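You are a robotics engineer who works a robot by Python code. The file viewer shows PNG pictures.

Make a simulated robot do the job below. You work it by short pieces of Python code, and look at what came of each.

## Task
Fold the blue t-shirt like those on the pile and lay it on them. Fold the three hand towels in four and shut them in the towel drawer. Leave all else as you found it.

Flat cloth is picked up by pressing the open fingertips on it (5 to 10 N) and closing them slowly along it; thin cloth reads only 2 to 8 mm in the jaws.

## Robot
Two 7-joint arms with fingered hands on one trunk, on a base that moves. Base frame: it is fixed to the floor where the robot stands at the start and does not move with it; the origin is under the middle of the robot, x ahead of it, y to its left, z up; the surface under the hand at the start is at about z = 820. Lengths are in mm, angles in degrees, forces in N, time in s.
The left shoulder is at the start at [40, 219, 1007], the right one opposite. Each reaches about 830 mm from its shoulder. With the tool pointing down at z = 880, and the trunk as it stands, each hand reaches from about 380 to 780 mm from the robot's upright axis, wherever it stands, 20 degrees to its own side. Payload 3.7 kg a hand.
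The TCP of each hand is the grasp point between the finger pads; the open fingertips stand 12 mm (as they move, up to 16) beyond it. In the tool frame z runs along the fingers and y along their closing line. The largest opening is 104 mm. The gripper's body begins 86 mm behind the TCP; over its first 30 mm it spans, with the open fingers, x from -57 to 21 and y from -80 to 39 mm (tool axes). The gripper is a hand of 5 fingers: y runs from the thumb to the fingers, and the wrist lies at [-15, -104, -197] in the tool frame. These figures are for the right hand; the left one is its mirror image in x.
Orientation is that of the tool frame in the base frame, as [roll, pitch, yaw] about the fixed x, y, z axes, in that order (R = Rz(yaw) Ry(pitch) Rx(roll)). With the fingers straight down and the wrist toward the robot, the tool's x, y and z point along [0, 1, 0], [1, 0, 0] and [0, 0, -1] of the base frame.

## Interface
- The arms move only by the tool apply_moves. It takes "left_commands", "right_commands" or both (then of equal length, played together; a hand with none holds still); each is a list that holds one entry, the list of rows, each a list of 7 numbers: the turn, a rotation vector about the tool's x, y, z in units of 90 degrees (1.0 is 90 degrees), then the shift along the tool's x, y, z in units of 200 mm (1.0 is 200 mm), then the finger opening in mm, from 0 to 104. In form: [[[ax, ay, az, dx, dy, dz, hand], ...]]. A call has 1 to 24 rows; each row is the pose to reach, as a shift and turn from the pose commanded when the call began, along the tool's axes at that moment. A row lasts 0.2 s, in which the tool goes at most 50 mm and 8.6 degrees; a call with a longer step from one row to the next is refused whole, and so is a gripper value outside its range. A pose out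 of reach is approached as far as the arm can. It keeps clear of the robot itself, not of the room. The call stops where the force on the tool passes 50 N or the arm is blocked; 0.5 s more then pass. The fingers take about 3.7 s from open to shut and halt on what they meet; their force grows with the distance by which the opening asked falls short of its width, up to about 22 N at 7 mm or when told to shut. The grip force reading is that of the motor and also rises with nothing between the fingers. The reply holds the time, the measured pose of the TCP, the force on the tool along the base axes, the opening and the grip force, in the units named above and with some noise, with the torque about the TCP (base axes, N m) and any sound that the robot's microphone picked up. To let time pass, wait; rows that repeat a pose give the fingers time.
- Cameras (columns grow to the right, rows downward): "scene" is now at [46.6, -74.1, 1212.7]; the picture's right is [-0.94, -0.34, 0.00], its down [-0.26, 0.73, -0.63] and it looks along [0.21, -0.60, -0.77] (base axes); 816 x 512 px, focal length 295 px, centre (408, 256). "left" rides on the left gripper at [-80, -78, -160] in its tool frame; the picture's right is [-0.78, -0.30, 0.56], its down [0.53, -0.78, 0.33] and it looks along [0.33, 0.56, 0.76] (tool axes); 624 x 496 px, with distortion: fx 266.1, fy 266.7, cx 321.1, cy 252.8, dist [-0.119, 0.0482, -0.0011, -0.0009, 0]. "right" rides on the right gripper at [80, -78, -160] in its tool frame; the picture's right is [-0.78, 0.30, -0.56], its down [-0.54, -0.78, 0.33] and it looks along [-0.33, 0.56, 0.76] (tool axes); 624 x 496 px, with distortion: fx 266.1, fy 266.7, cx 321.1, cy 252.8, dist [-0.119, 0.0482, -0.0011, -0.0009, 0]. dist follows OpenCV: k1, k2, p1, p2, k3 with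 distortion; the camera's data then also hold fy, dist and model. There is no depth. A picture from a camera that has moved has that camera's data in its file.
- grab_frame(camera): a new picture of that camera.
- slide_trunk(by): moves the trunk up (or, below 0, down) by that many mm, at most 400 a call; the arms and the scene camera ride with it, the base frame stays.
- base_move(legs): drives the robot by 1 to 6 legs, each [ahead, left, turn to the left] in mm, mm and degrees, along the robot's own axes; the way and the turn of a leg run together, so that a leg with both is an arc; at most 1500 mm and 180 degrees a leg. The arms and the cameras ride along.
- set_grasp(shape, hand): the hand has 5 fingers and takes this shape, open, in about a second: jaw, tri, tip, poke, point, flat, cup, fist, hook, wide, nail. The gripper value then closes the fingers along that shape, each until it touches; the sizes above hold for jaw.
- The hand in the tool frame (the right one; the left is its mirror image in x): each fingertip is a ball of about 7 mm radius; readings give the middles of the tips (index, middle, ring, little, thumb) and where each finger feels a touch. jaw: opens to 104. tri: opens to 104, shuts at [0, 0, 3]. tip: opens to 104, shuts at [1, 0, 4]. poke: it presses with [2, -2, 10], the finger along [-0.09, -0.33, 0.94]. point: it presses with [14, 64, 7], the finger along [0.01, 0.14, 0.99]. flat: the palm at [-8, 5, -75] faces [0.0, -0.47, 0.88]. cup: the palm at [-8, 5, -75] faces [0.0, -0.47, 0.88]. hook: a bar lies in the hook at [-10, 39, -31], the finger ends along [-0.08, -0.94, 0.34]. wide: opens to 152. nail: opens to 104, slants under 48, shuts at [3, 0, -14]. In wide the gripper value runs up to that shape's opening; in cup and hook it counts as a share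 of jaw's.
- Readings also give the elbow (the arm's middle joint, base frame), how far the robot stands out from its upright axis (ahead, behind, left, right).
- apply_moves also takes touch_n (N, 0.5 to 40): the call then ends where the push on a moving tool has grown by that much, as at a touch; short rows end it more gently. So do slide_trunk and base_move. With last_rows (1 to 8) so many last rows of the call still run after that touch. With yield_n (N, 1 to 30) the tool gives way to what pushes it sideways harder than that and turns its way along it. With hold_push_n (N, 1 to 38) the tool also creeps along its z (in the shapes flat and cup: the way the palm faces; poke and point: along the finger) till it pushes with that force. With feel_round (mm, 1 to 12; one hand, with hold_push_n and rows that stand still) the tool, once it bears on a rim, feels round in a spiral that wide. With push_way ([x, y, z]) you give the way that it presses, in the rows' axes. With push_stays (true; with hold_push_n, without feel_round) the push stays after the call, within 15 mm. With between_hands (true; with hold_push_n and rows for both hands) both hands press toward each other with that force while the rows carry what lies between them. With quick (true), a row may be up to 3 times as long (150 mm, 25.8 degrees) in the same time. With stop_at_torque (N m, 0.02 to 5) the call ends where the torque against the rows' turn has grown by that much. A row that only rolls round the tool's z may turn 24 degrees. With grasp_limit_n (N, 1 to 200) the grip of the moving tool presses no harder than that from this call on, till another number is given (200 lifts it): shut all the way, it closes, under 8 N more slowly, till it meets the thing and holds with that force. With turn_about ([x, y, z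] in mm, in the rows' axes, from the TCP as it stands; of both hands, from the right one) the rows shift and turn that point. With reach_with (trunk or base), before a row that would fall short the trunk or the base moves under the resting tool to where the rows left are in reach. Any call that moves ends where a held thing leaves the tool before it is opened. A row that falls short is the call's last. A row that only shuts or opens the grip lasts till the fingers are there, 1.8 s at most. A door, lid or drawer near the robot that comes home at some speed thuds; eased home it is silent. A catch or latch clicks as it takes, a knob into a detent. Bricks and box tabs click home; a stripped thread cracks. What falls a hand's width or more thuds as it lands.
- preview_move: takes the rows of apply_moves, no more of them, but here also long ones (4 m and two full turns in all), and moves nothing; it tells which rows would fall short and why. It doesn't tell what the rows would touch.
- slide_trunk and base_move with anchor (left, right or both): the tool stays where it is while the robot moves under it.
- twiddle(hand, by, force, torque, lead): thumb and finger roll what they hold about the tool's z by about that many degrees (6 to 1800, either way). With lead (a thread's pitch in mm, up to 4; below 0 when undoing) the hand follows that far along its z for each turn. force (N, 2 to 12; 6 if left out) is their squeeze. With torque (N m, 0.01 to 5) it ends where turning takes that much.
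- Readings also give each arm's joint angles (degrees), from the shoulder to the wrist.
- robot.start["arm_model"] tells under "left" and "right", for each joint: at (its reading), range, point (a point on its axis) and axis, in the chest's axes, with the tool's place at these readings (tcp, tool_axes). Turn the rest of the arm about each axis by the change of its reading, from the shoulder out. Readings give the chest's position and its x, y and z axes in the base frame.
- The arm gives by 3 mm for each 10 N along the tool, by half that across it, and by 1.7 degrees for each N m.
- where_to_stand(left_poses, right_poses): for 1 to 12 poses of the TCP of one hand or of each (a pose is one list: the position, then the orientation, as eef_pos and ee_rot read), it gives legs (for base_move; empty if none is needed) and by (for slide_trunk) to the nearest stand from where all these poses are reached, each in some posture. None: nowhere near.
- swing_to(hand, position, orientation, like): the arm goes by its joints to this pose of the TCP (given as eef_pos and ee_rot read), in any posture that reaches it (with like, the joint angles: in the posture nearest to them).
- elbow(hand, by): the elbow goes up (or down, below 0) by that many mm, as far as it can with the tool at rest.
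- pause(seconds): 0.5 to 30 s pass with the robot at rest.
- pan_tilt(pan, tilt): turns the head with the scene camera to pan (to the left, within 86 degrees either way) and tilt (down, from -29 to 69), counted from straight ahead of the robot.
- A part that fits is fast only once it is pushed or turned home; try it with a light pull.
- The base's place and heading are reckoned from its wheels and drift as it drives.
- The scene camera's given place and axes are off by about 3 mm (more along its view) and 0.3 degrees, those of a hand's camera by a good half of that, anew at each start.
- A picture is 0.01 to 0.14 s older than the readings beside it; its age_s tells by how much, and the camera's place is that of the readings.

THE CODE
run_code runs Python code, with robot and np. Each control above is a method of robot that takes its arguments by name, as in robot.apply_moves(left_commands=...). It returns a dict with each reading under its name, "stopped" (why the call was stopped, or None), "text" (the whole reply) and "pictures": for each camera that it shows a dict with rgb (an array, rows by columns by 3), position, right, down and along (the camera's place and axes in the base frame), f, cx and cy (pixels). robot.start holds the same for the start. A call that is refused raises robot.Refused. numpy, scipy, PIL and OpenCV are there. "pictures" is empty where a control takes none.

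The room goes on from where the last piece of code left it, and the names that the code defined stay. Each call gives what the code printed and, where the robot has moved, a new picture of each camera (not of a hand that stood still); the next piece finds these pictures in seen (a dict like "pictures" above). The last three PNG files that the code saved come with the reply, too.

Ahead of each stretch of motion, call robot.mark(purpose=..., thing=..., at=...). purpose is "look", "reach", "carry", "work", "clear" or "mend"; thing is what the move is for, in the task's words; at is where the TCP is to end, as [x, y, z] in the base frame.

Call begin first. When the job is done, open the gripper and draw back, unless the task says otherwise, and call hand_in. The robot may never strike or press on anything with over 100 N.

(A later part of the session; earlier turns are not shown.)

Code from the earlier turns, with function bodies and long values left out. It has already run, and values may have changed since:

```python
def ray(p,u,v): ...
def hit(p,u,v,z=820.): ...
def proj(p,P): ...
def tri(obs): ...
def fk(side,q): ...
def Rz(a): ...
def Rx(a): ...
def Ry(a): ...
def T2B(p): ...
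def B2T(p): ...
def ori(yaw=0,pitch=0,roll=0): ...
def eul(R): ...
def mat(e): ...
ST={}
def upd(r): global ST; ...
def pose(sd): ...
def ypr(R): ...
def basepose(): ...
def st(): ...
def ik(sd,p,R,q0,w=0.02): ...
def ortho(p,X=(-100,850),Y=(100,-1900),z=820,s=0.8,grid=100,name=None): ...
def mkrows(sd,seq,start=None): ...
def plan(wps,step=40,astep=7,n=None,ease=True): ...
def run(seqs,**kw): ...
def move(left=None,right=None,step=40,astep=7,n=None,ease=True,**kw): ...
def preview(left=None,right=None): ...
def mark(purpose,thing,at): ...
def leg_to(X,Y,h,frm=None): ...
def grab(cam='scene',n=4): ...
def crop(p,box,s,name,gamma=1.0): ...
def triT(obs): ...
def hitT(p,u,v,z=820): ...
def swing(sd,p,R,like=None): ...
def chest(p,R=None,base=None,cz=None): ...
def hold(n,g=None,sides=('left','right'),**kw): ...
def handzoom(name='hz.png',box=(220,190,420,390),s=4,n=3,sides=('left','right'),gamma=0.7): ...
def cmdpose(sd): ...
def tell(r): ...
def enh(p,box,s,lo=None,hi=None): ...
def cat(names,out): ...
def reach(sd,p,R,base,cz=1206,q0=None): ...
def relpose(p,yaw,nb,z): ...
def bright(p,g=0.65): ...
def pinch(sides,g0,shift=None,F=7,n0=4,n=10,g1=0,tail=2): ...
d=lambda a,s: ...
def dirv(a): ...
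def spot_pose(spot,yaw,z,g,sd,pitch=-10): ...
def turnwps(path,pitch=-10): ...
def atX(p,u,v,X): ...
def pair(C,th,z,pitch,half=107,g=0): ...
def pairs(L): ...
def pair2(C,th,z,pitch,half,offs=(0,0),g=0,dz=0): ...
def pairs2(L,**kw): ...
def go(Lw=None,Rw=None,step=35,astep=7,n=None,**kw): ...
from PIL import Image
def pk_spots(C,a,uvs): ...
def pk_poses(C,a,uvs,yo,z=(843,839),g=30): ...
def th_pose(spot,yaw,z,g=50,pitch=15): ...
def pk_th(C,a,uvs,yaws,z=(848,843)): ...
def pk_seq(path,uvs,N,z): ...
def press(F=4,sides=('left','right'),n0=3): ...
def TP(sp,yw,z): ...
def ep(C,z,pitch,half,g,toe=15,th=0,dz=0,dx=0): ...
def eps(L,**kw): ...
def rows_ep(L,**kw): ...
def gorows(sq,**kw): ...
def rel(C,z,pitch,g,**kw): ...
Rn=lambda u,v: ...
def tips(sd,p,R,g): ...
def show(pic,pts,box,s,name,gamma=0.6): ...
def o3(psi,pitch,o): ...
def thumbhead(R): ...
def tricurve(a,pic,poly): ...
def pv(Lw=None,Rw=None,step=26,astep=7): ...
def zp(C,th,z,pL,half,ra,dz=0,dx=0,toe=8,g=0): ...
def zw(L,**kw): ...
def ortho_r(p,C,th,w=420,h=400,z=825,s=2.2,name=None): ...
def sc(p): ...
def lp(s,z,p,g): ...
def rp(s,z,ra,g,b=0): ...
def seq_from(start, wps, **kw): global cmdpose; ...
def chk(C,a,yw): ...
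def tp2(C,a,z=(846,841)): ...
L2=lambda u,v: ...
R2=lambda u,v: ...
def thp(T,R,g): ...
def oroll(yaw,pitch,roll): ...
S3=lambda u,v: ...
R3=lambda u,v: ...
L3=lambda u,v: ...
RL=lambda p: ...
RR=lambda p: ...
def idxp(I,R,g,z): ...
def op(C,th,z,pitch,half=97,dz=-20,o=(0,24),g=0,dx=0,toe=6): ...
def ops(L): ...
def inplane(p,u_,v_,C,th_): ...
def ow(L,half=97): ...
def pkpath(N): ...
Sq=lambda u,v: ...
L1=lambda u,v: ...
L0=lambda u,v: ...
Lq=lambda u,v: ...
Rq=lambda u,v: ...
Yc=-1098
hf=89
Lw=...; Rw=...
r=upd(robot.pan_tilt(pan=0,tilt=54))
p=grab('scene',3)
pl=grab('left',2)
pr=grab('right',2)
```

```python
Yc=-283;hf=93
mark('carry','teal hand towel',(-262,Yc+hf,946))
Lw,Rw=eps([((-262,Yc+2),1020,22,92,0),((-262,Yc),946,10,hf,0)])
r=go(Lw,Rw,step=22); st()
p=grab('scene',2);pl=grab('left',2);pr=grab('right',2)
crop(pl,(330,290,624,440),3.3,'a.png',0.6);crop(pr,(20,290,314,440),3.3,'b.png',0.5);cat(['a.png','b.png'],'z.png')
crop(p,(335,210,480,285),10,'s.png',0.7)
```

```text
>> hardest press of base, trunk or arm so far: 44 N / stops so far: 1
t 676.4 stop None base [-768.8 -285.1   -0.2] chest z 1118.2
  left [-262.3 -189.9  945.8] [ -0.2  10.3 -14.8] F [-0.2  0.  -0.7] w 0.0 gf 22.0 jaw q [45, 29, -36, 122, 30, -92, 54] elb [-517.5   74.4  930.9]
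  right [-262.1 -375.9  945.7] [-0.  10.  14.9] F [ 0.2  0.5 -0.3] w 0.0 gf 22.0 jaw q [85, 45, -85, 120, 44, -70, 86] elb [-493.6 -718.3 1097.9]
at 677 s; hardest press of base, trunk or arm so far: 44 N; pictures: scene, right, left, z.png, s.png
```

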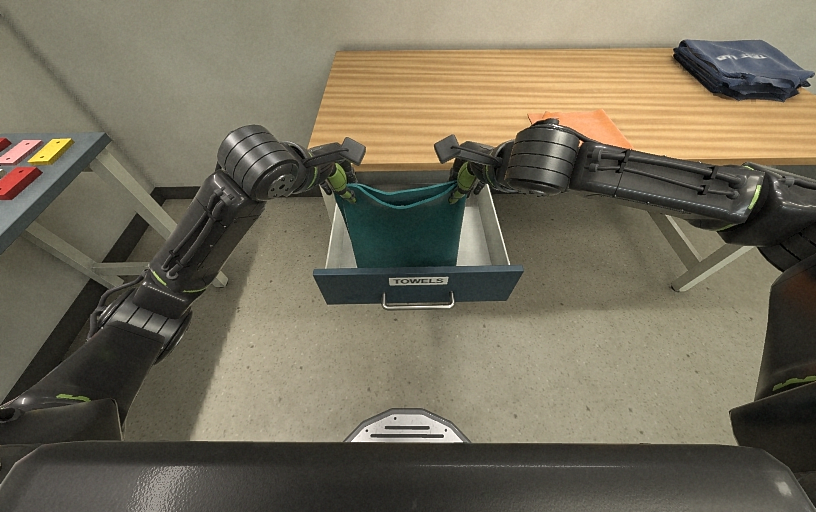

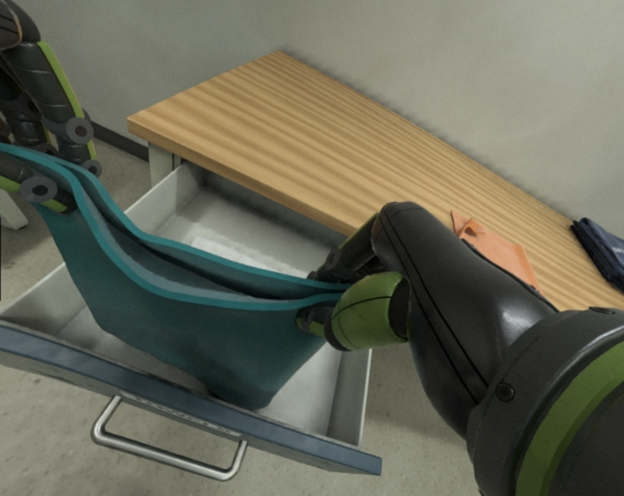

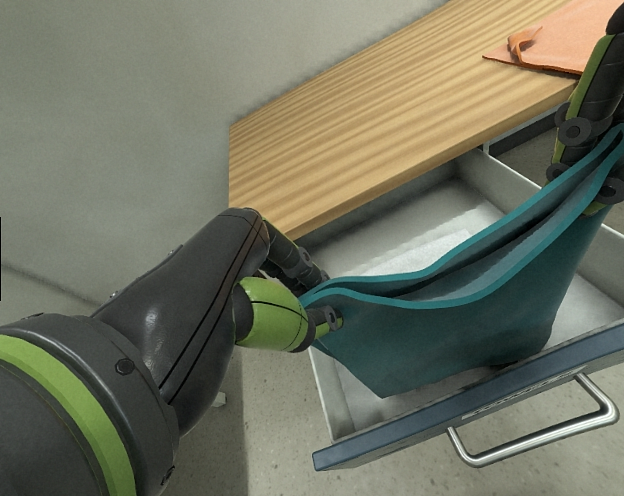

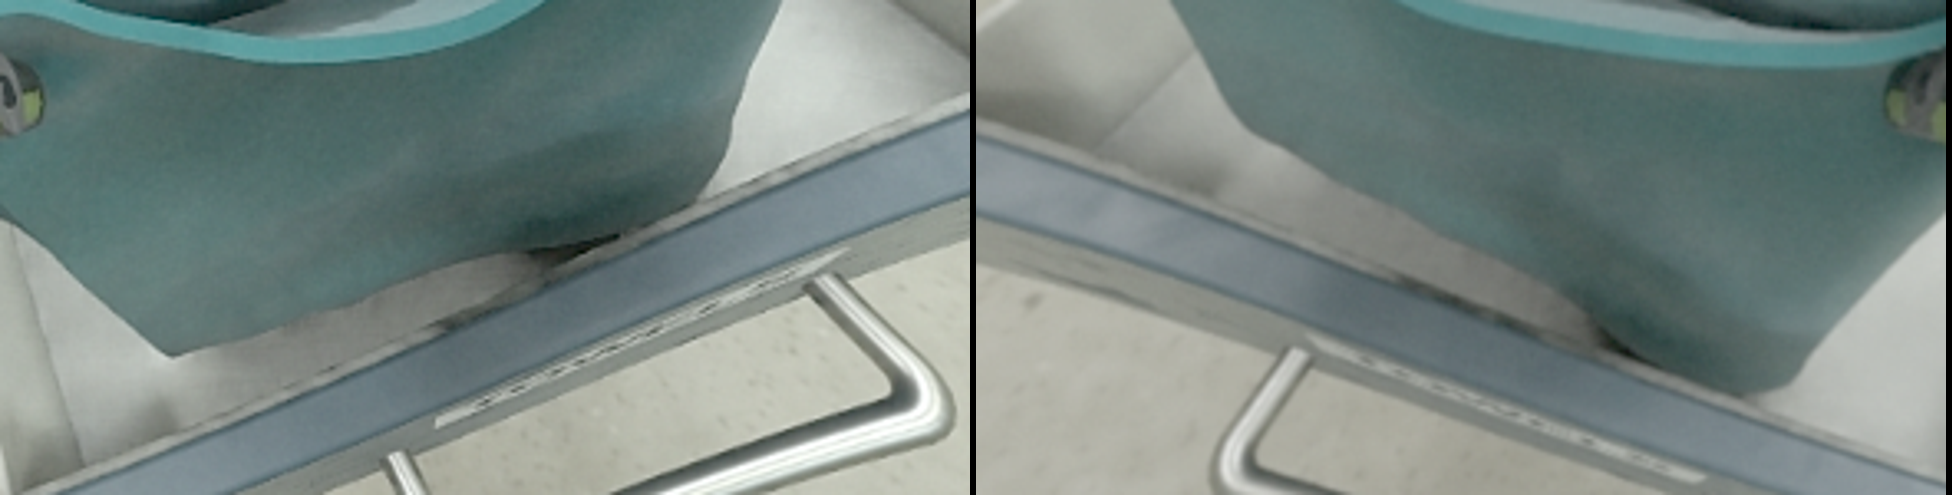

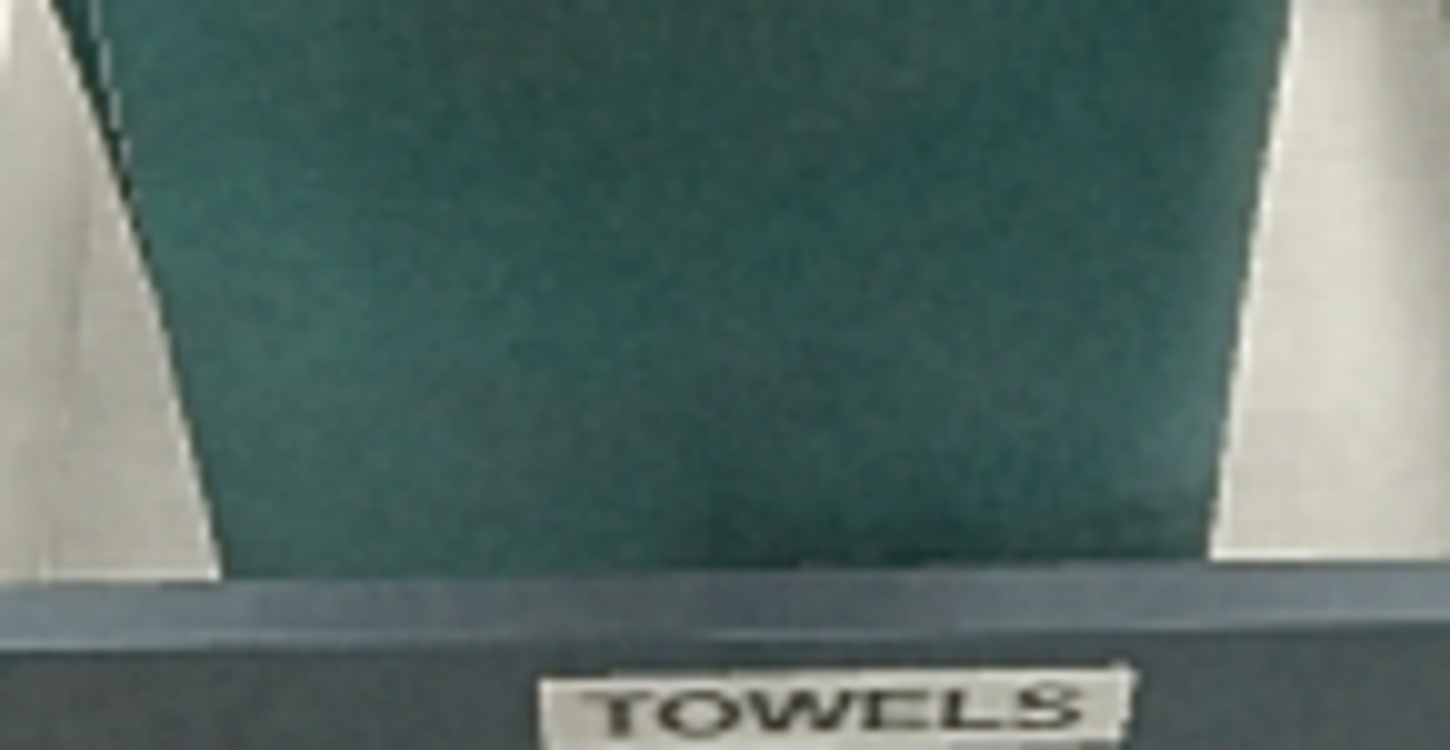

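```python
pl=grab('left',4);pr=grab('right',4)
Lq=lambda u,v:(pl,330+u/3.3-.5,290+v/3.3-.5); Rq=lambda u,v:(pr,20+(u-976)/3.3-.5,290+v/3.3-.5)
print('BL',triT([Lq(175,355),Rq(1245,127)]))
print('notch',triT([Lq(525,252),Rq(1560,288)]))
print('BR',triT([Lq(712,180),Rq(1790,382)]))
eR=[Rq(*q) for q in [(1245,127),(1330,175),(1420,215),(1500,255),(1560,288),(1600,330),(1650,360),(1750,395),(1795,380)]]
for q in [(260,335),(350,303),(450,268),(570,245),(620,232),(690,200)]: print(q,tricurve(Lq(*q),pr,eR))
crop(pl,(440,290,590,400),6.4,'a.png',0.45);crop(pr,(150,320,300,430),6.4,'b.png',0.4);cat(['a.png','b.png'],'z.png')
```

```text
BL (array([-284.3, -176.5,  729.3]), array([0.7, 0.7]))
notch (array([-298.6, -308.5,  745. ]), array([3.4, 3.4]))
BR (array([-282.1, -415.2,  649.9]), array([5.2, 5.2]))
(260, 335) (array([-176.4, -184.9,  197.3]), np.float64(0.0))
(350, 303) (array([-225.2, -261.8,  410.9]), np.float64(0.0))
(450, 268) (array([-270.5, -303. ,  613. ]), np.float64(0.2))
(570, 245) (array([-289.7, -346.2,  655.3]), np.float64(0.0))
(620, 232) (array([-301.2, -349.8,  711. ]), np.float64(2.0))
(690, 200) (array([-314.7, -347.6,  790.7]), np.float64(1.4))
at 677 s; hardest press of base, trunk or arm so far: 44 N; pictures: z.png
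```

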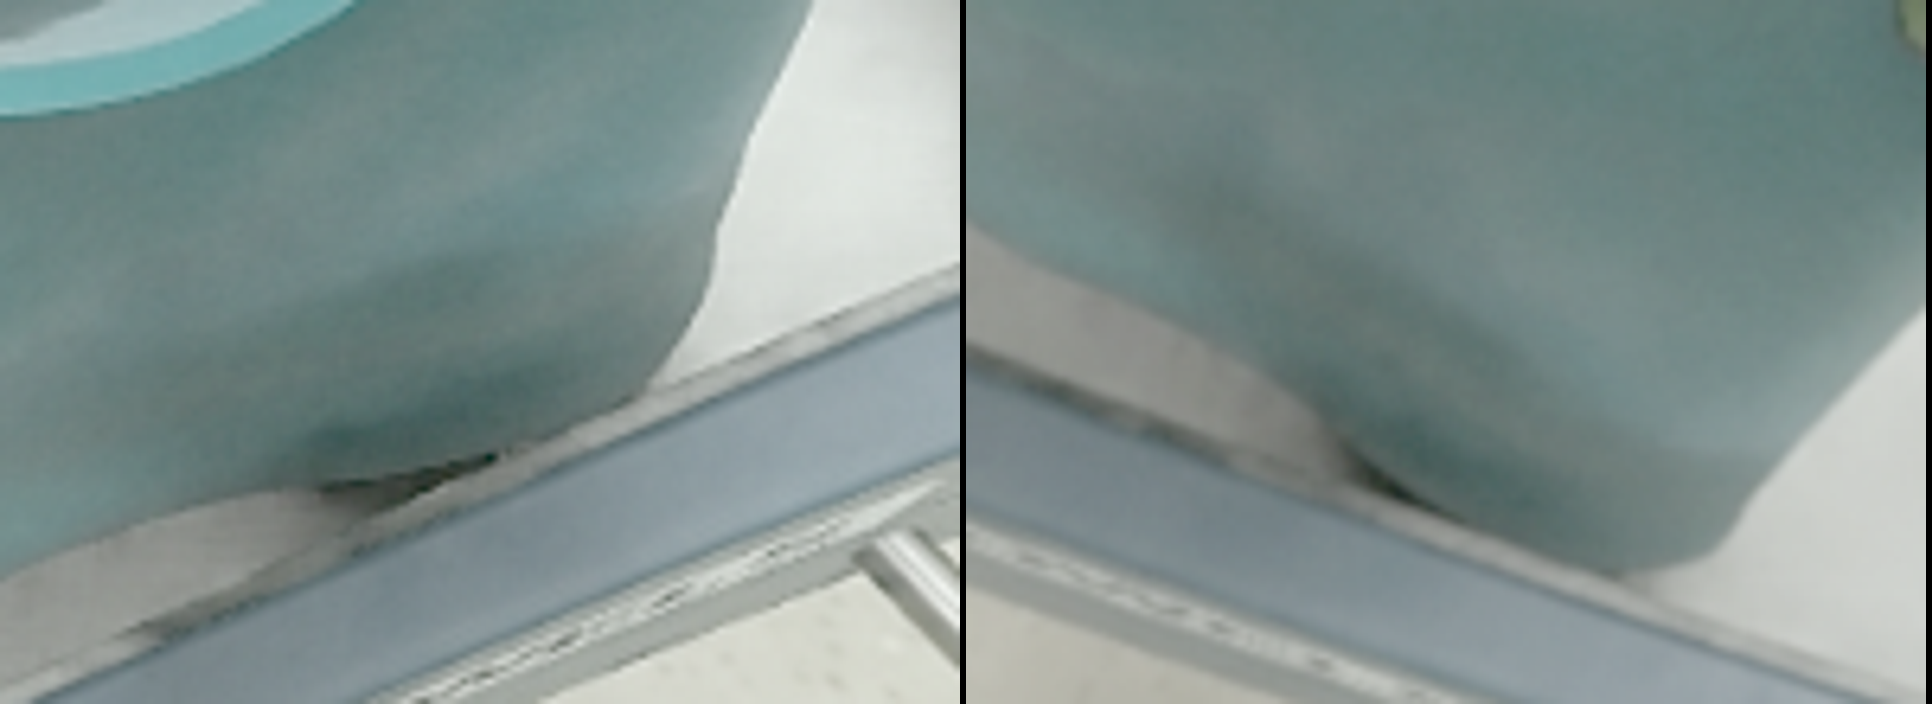

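```python
mark('work','teal hand towel',(-140,Yc+hf,925))
Lw,Rw=eps([((-240,Yc),941,10,hf,0),((-185,Yc),939,10,hf,0),((-140,Yc),928,11,hf,0)],dz=1)
r=go(Lw,Rw,step=18); st()
p=grab('scene',2);pl=grab('left',2);pr=grab('right',2)
crop(pl,(330,300,624,470),3.3,'a.png',0.6);crop(pr,(20,300,314,470),3.3,'b.png',0.5);cat(['a.png','b.png'],'z.png')
crop(p,(335,200,480,275),10,'s.png',0.7)
```

```text
>> hardest press of base, trunk or arm so far: 44 N / stops so far: 1
t 679.2 stop None base [-768.8 -285.1   -0.2] chest z 1116.5
  left [-139.9 -189.8  928.5] [  0.2  10.9 -15.2] F [-0.4  0.  -0.8] w 0.0 gf 22.2 jaw q [54, 22, -38, 92, 30, -76, 43] elb [-479.6   39.6  952.1]
  right [-140.3 -375.8  927.5] [-0.  11.  15.1] F [-0.1  0.4 -0.4] w 0.0 gf 21.9 jaw q [84, 35, -87, 91, 48, -54, 72] elb [-460.9 -673.9 1092. ]
at 680 s; hardest press of base, trunk or arm so far: 44 N; pictures: scene, right, left, z.png, s.png
```

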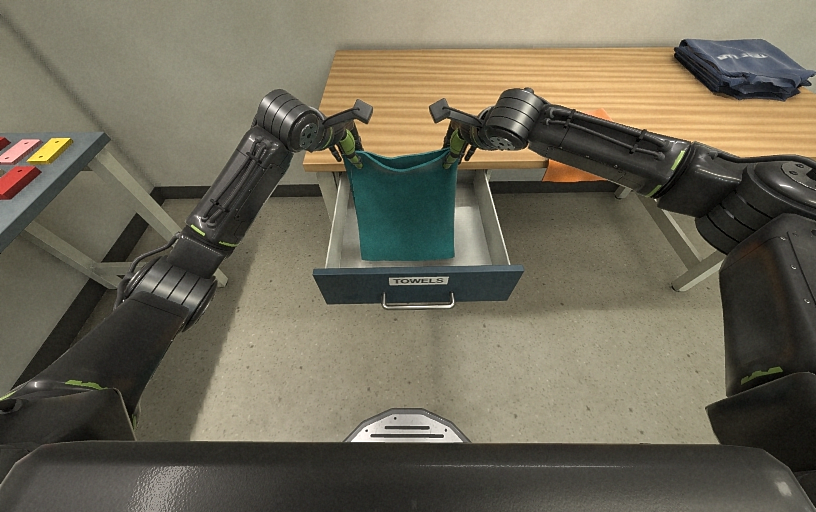

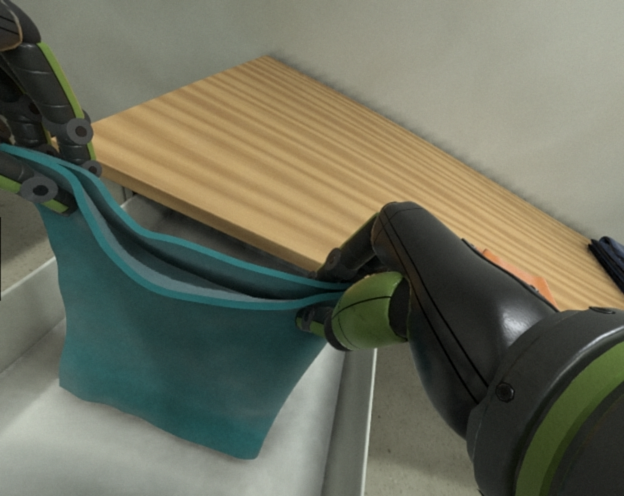

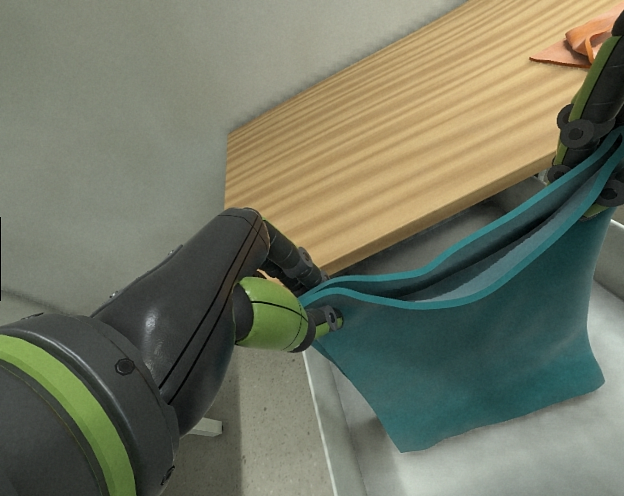

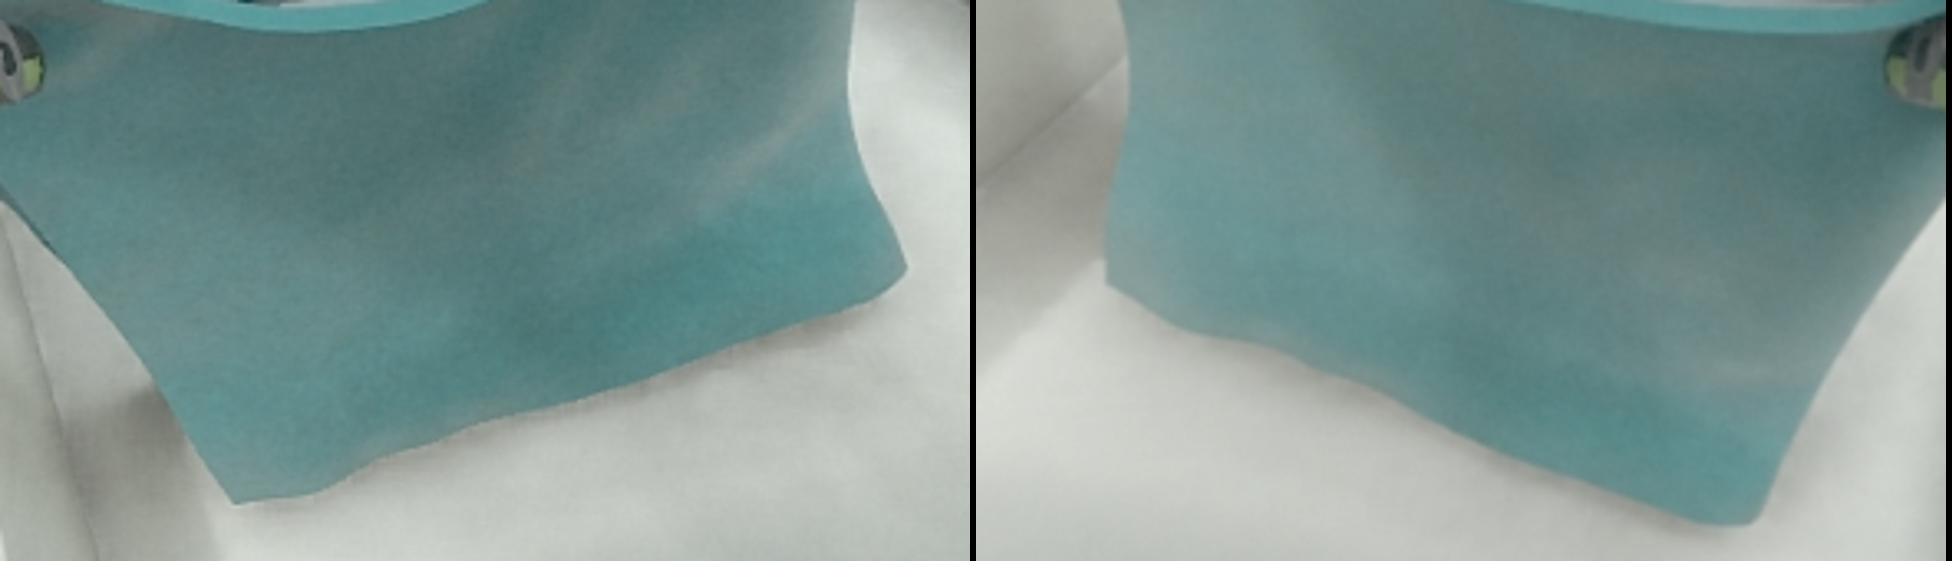

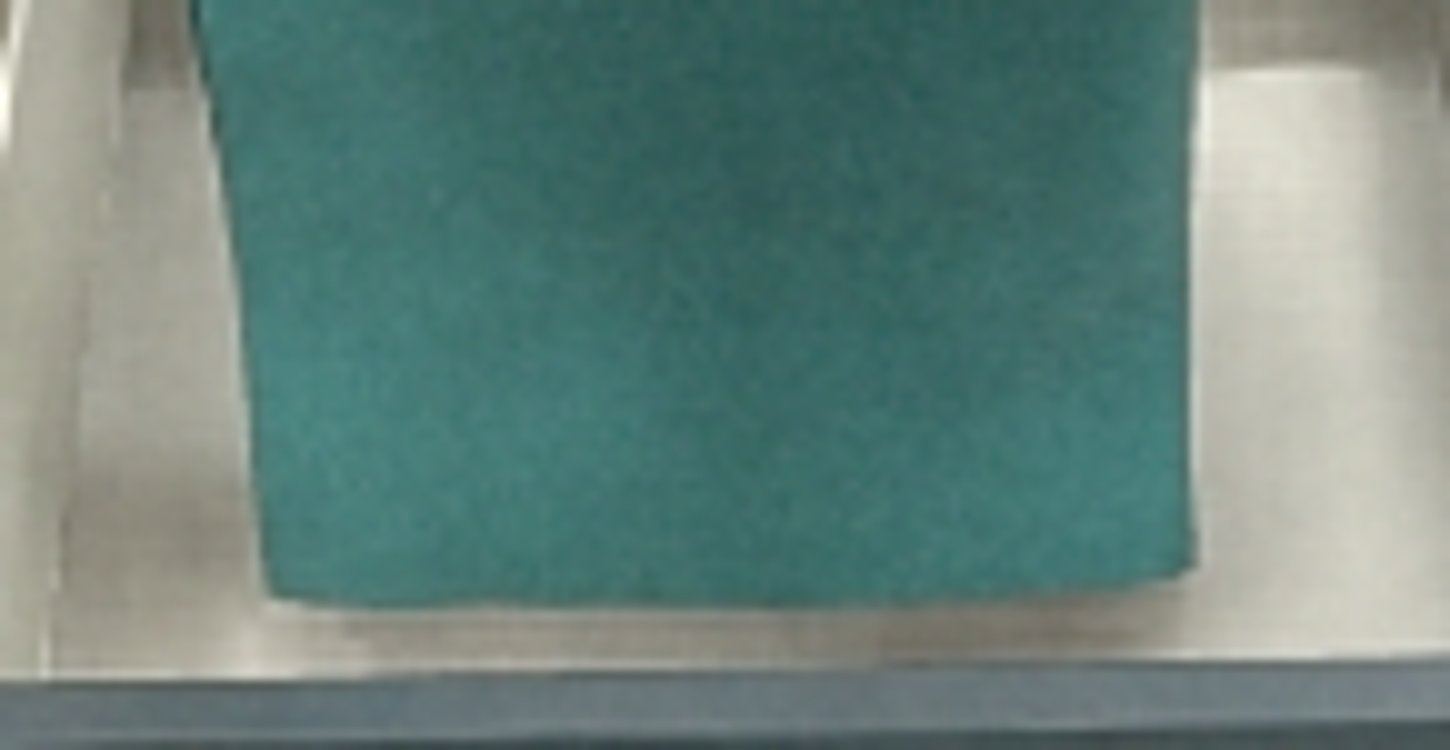

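```python
Lq=lambda u,v:(pl,330+u/3.3-.5,300+v/3.3-.5); Rq=lambda u,v:(pr,20+(u-976)/3.3-.5,300+v/3.3-.5); Sq=lambda u,v:(p,335+u/10-.5,200+v/10-.5)
print('BL',triT([Lq(236,503),Rq(1106,285)]),triT([Lq(236,503),Rq(1106,285),Sq(268,598)]))
print('BR',triT([Lq(907,268),Rq(1757,518)]),triT([Lq(907,268),Rq(1757,518),Sq(1196,568)]))
for z in (675,690): print(z,[hitT(p,*Sq(*q)[1:],z) for q in [(380,608),(750,607),(1050,592)]],[hitT(pl,*Lq(*q)[1:],z) for q in [(310,495),(570,402),(820,318)]])
pl=grab('left',5);pr=grab('right',5)
crop(pl,(520,340,624,430),9,'a.png',0.45);crop(pr,(190,400,294,490),9,'b.png',0.4);cat(['a.png','b.png'],'z.png')
```

```text
BL (array([-220.5, -171.1,  675.9]), array([0., 0.])) (array([-220.3, -169.2,  676.9]), array([2. , 2.1, 4.1]))
BR (array([-221.5, -414.9,  685.1]), array([1.4, 1.4])) (array([-222. , -411.2,  693.9]), array([1.5, 2.4, 1.7]))
675 [array([-221. , -194.7,  675. ]), array([-220.9, -293.2,  675. ]), array([-216.2, -373.4,  675. ])] [array([-225.9, -198.3,  675. ]), array([-226.8, -298.4,  675. ]), array([-227.8, -386.2,  675. ])]
690 [array([-231.5, -196.9,  690. ]), array([-231.5, -293.1,  690. ]), array([-226.8, -371.4,  690. ])] [array([-226.7, -199.4,  690. ]), array([-227.6, -295.8,  690. ]), array([-228.6, -380.4,  690. ])]
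at 680 s; hardest press of base, trunk or arm so far: 44 N; pictures: z.png
```

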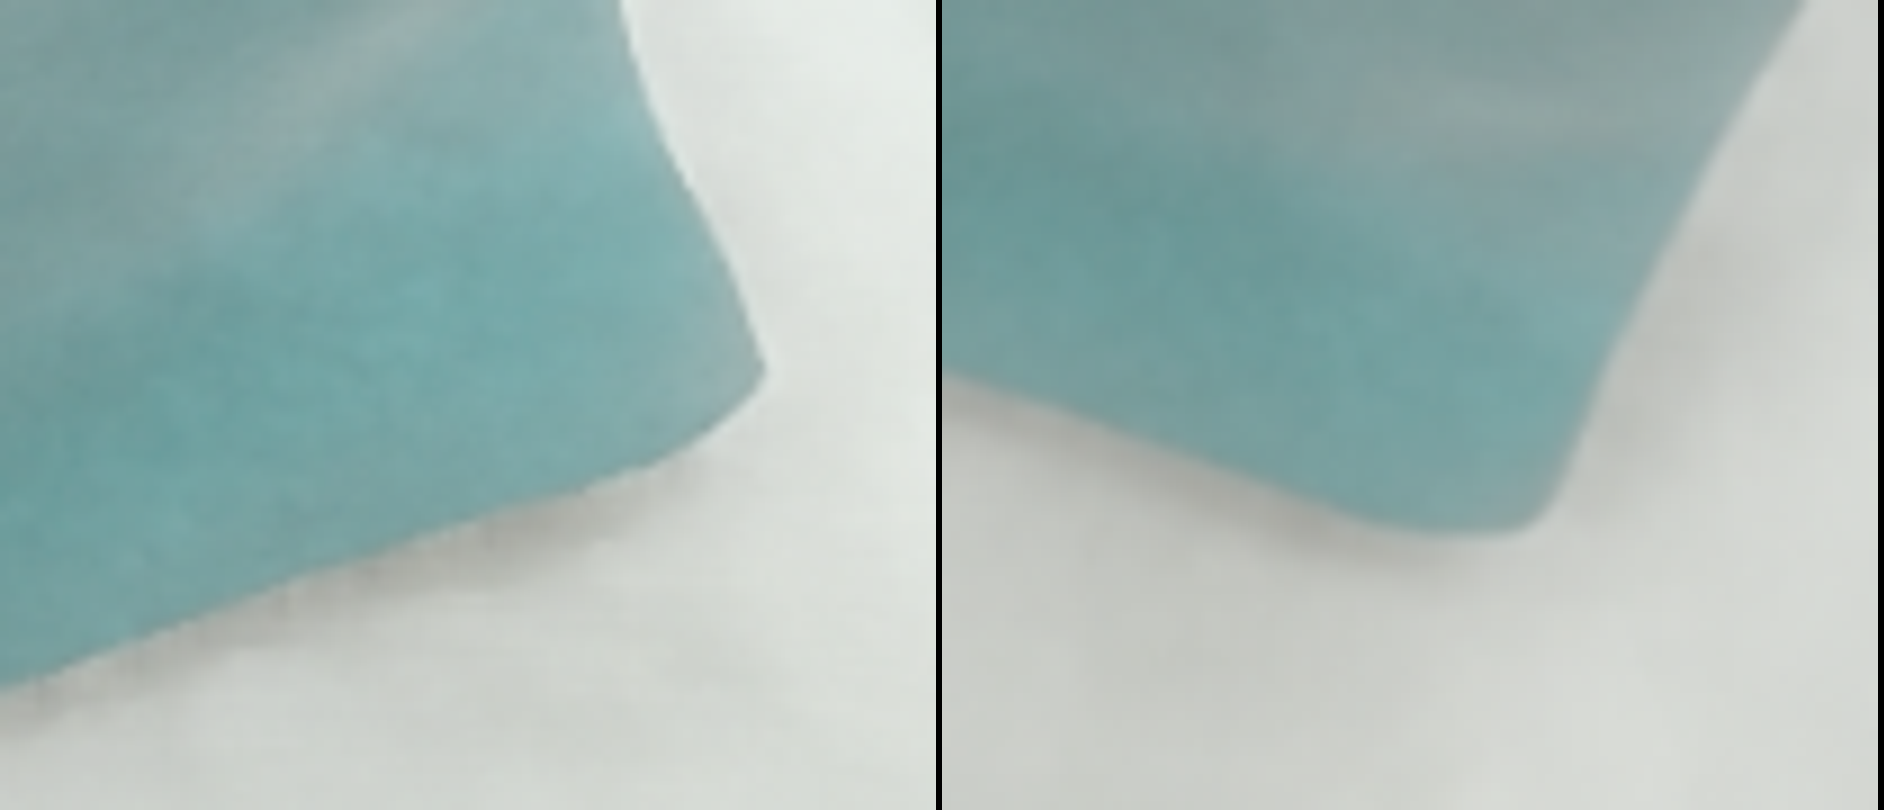

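```python
Lw,Rw=eps([((-110,Yc),922,12,hf,0),((-84,Yc),890,13,hf,0),((-62,Yc),852,14,hf,0)],dz=1)
mark('work','teal hand towel',(-46,Yc+hf,800))
r=go(Lw,Rw,step=16); st()
p=grab('scene',3);pl=grab('left',2);pr=grab('right',2)
crop(pl,(330,326,624,496),3.3,'a.png',0.6);crop(pr,(0,326,294,496),3.3,'b.png',0.5);cat(['a.png','b.png'],'z.png')
crop(p,(335,200,480,275),10,'s.png',0.7)
```

```text
>> hardest press of base, trunk or arm so far: 44 N / stops so far: 1
t 681.8 stop None base [-768.8 -285.1   -0.2] chest z 1116.8
  left [ -62.3 -190.   852.9] [ -0.2  13.7 -15. ] F [-0.3  0.2 -0.7] w 0.0 gf 22.2 jaw q [54, 15, -39, 67, 28, -54, 34] elb [-468.8    1.5  949.2]
  right [ -61.5 -376.5  851.2] [ 0.1 13.9 15.1] F [ 0.2  0.4 -0.1] w 0.0 gf 21.5 jaw q [78, 24, -88, 65, 45, -38, 65] elb [-440.8 -619.7 1052.9]
at 682 s; hardest press of base, trunk or arm so far: 44 N; pictures: scene, right, left, z.png, s.png
```

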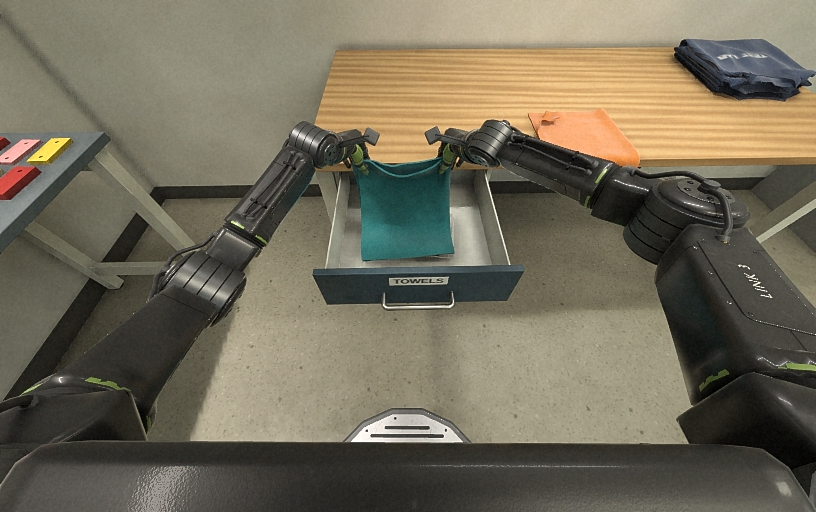

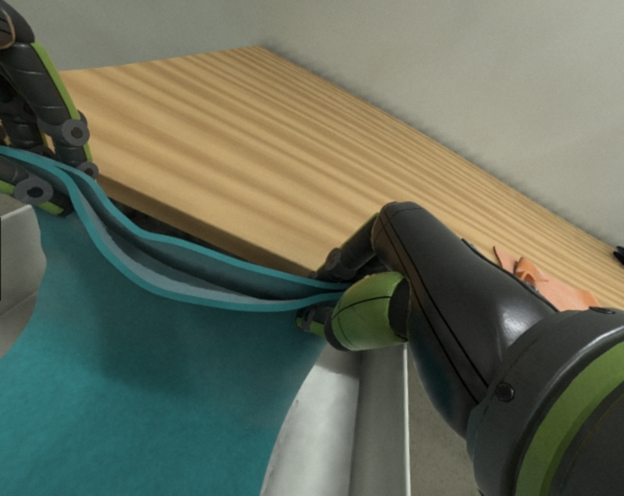

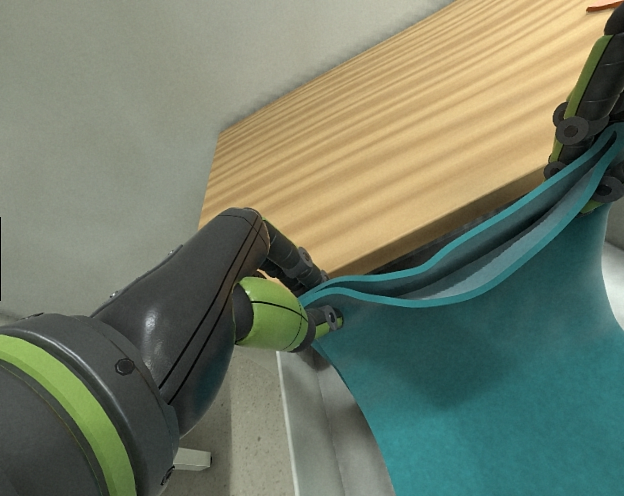

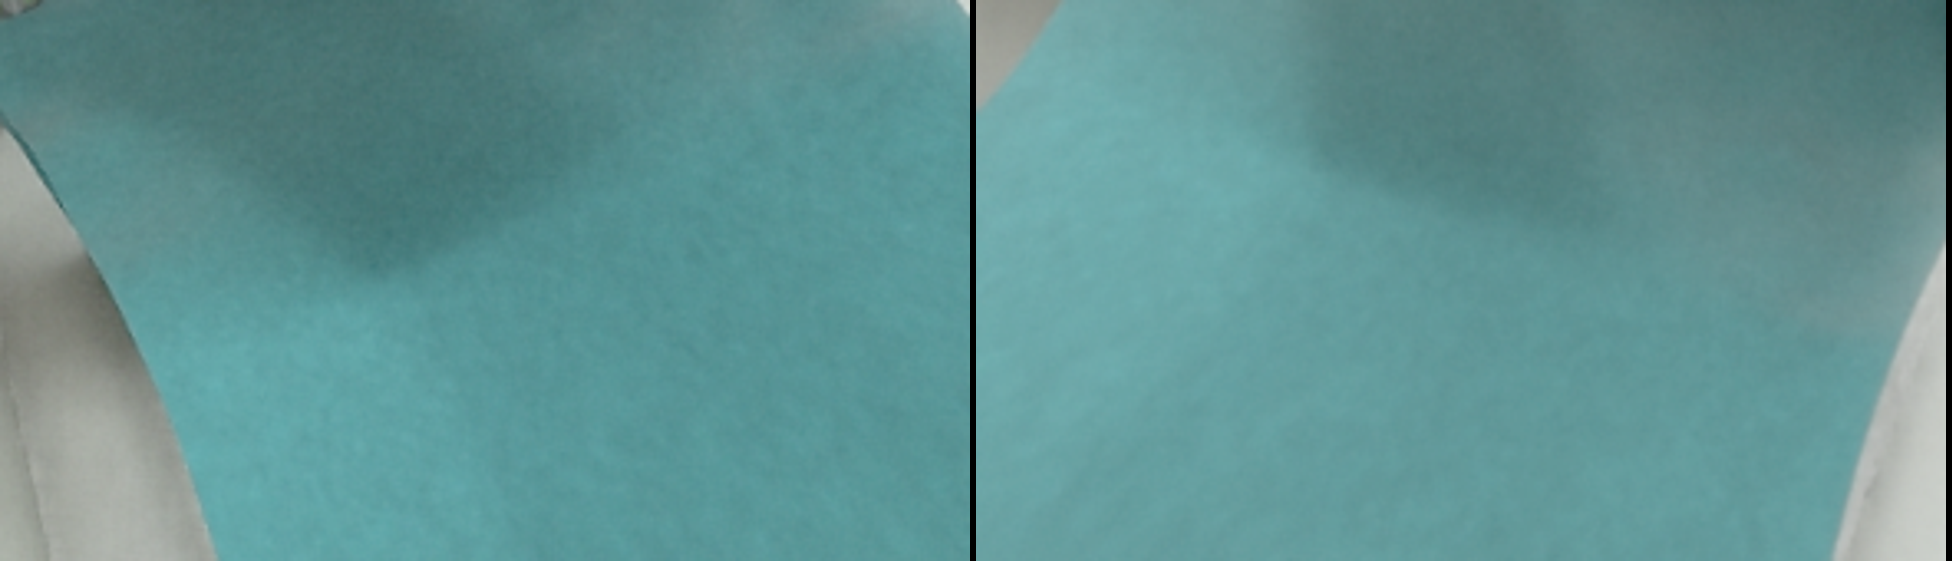

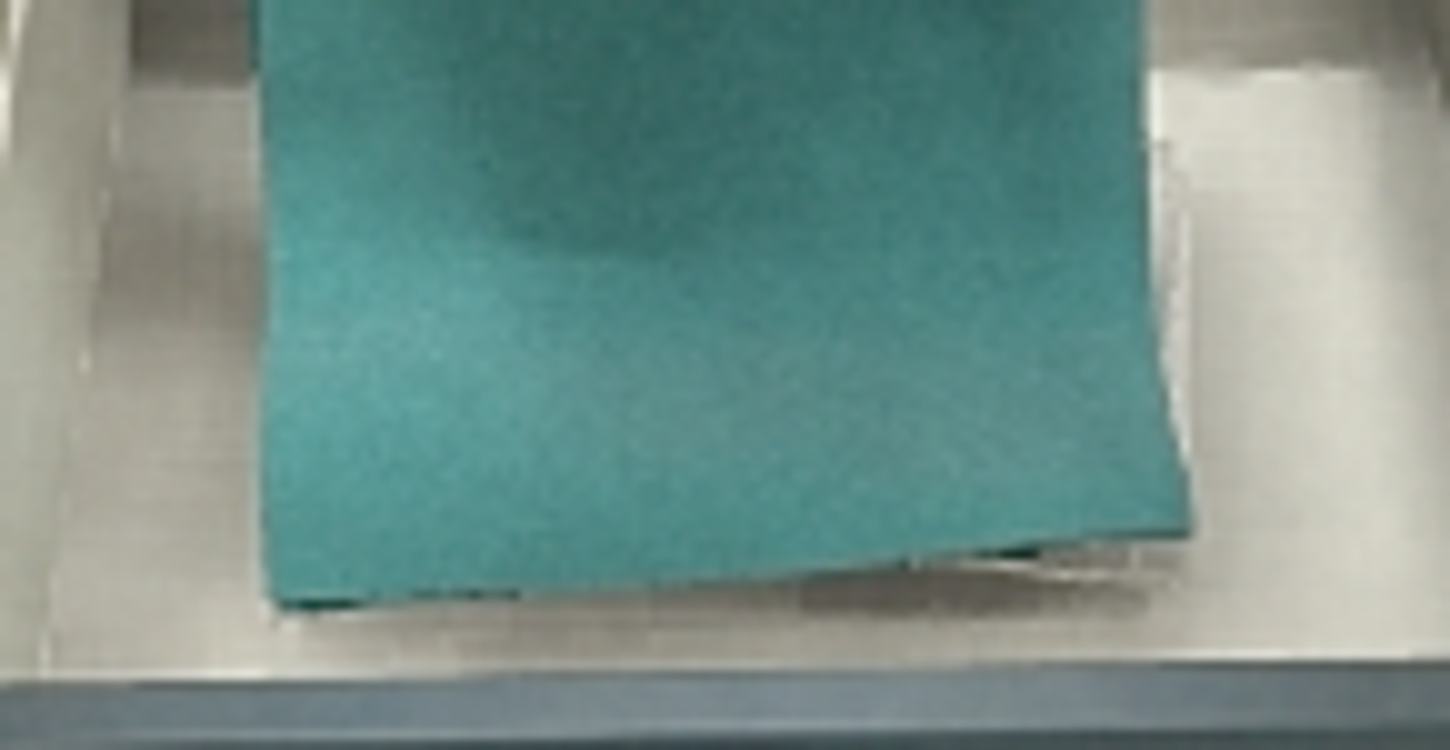

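```python
Lw,Rw=eps([((-58,Yc),825,15,hf,0),((-64,Yc),801,16,hf,0),((-92,Yc),780,14,hf,0),((-130,Yc),758,13,hf,0),((-162,Yc),740,14,hf,0)],dz=1.5)
mark('work','teal hand towel',(-186,Yc+hf,720))
r=go(Lw,Rw,step=17); st()
p=grab('scene',3);pl=grab('left',3);pr=grab('right',3)
ortho(pl,X=(-270,-20),Y=(-130,-460),z=697,s=2.8,grid=50,name='a.png');ortho(pr,X=(-270,-20),Y=(-130,-460),z=697,s=2.8,grid=50,name='b.png')
cat(['a.png','b.png'],'o.png')
crop(p,(335,190,480,275),10,'s.png',0.7)
```

```text
>> hardest press of base, trunk or arm so far: 44 N / stops so far: 1
t 684.9 stop None base [-768.8 -285.1   -0.2] chest z 1117.5
  left [-161.4 -189.2  741.2] [  0.4  13.9 -14.9] F [-0.   0.1 -0.5] w 0.0 gf 21.9 jaw q [32, 21, -40, 85, 14, -49, 46] elb [-556.7   33.   871.8]
  right [-162.1 -376.1  737.8] [-0.3 13.6 14.8] F [0.4 0.2 0. ] w 0.0 gf 22.3 jaw q [59, 32, -85, 84, 16, -42, 85] elb [-491.5 -658.1  973.9]
at 685 s; hardest press of base, trunk or arm so far: 44 N; pictures: scene, right, left, o.png, s.png
```

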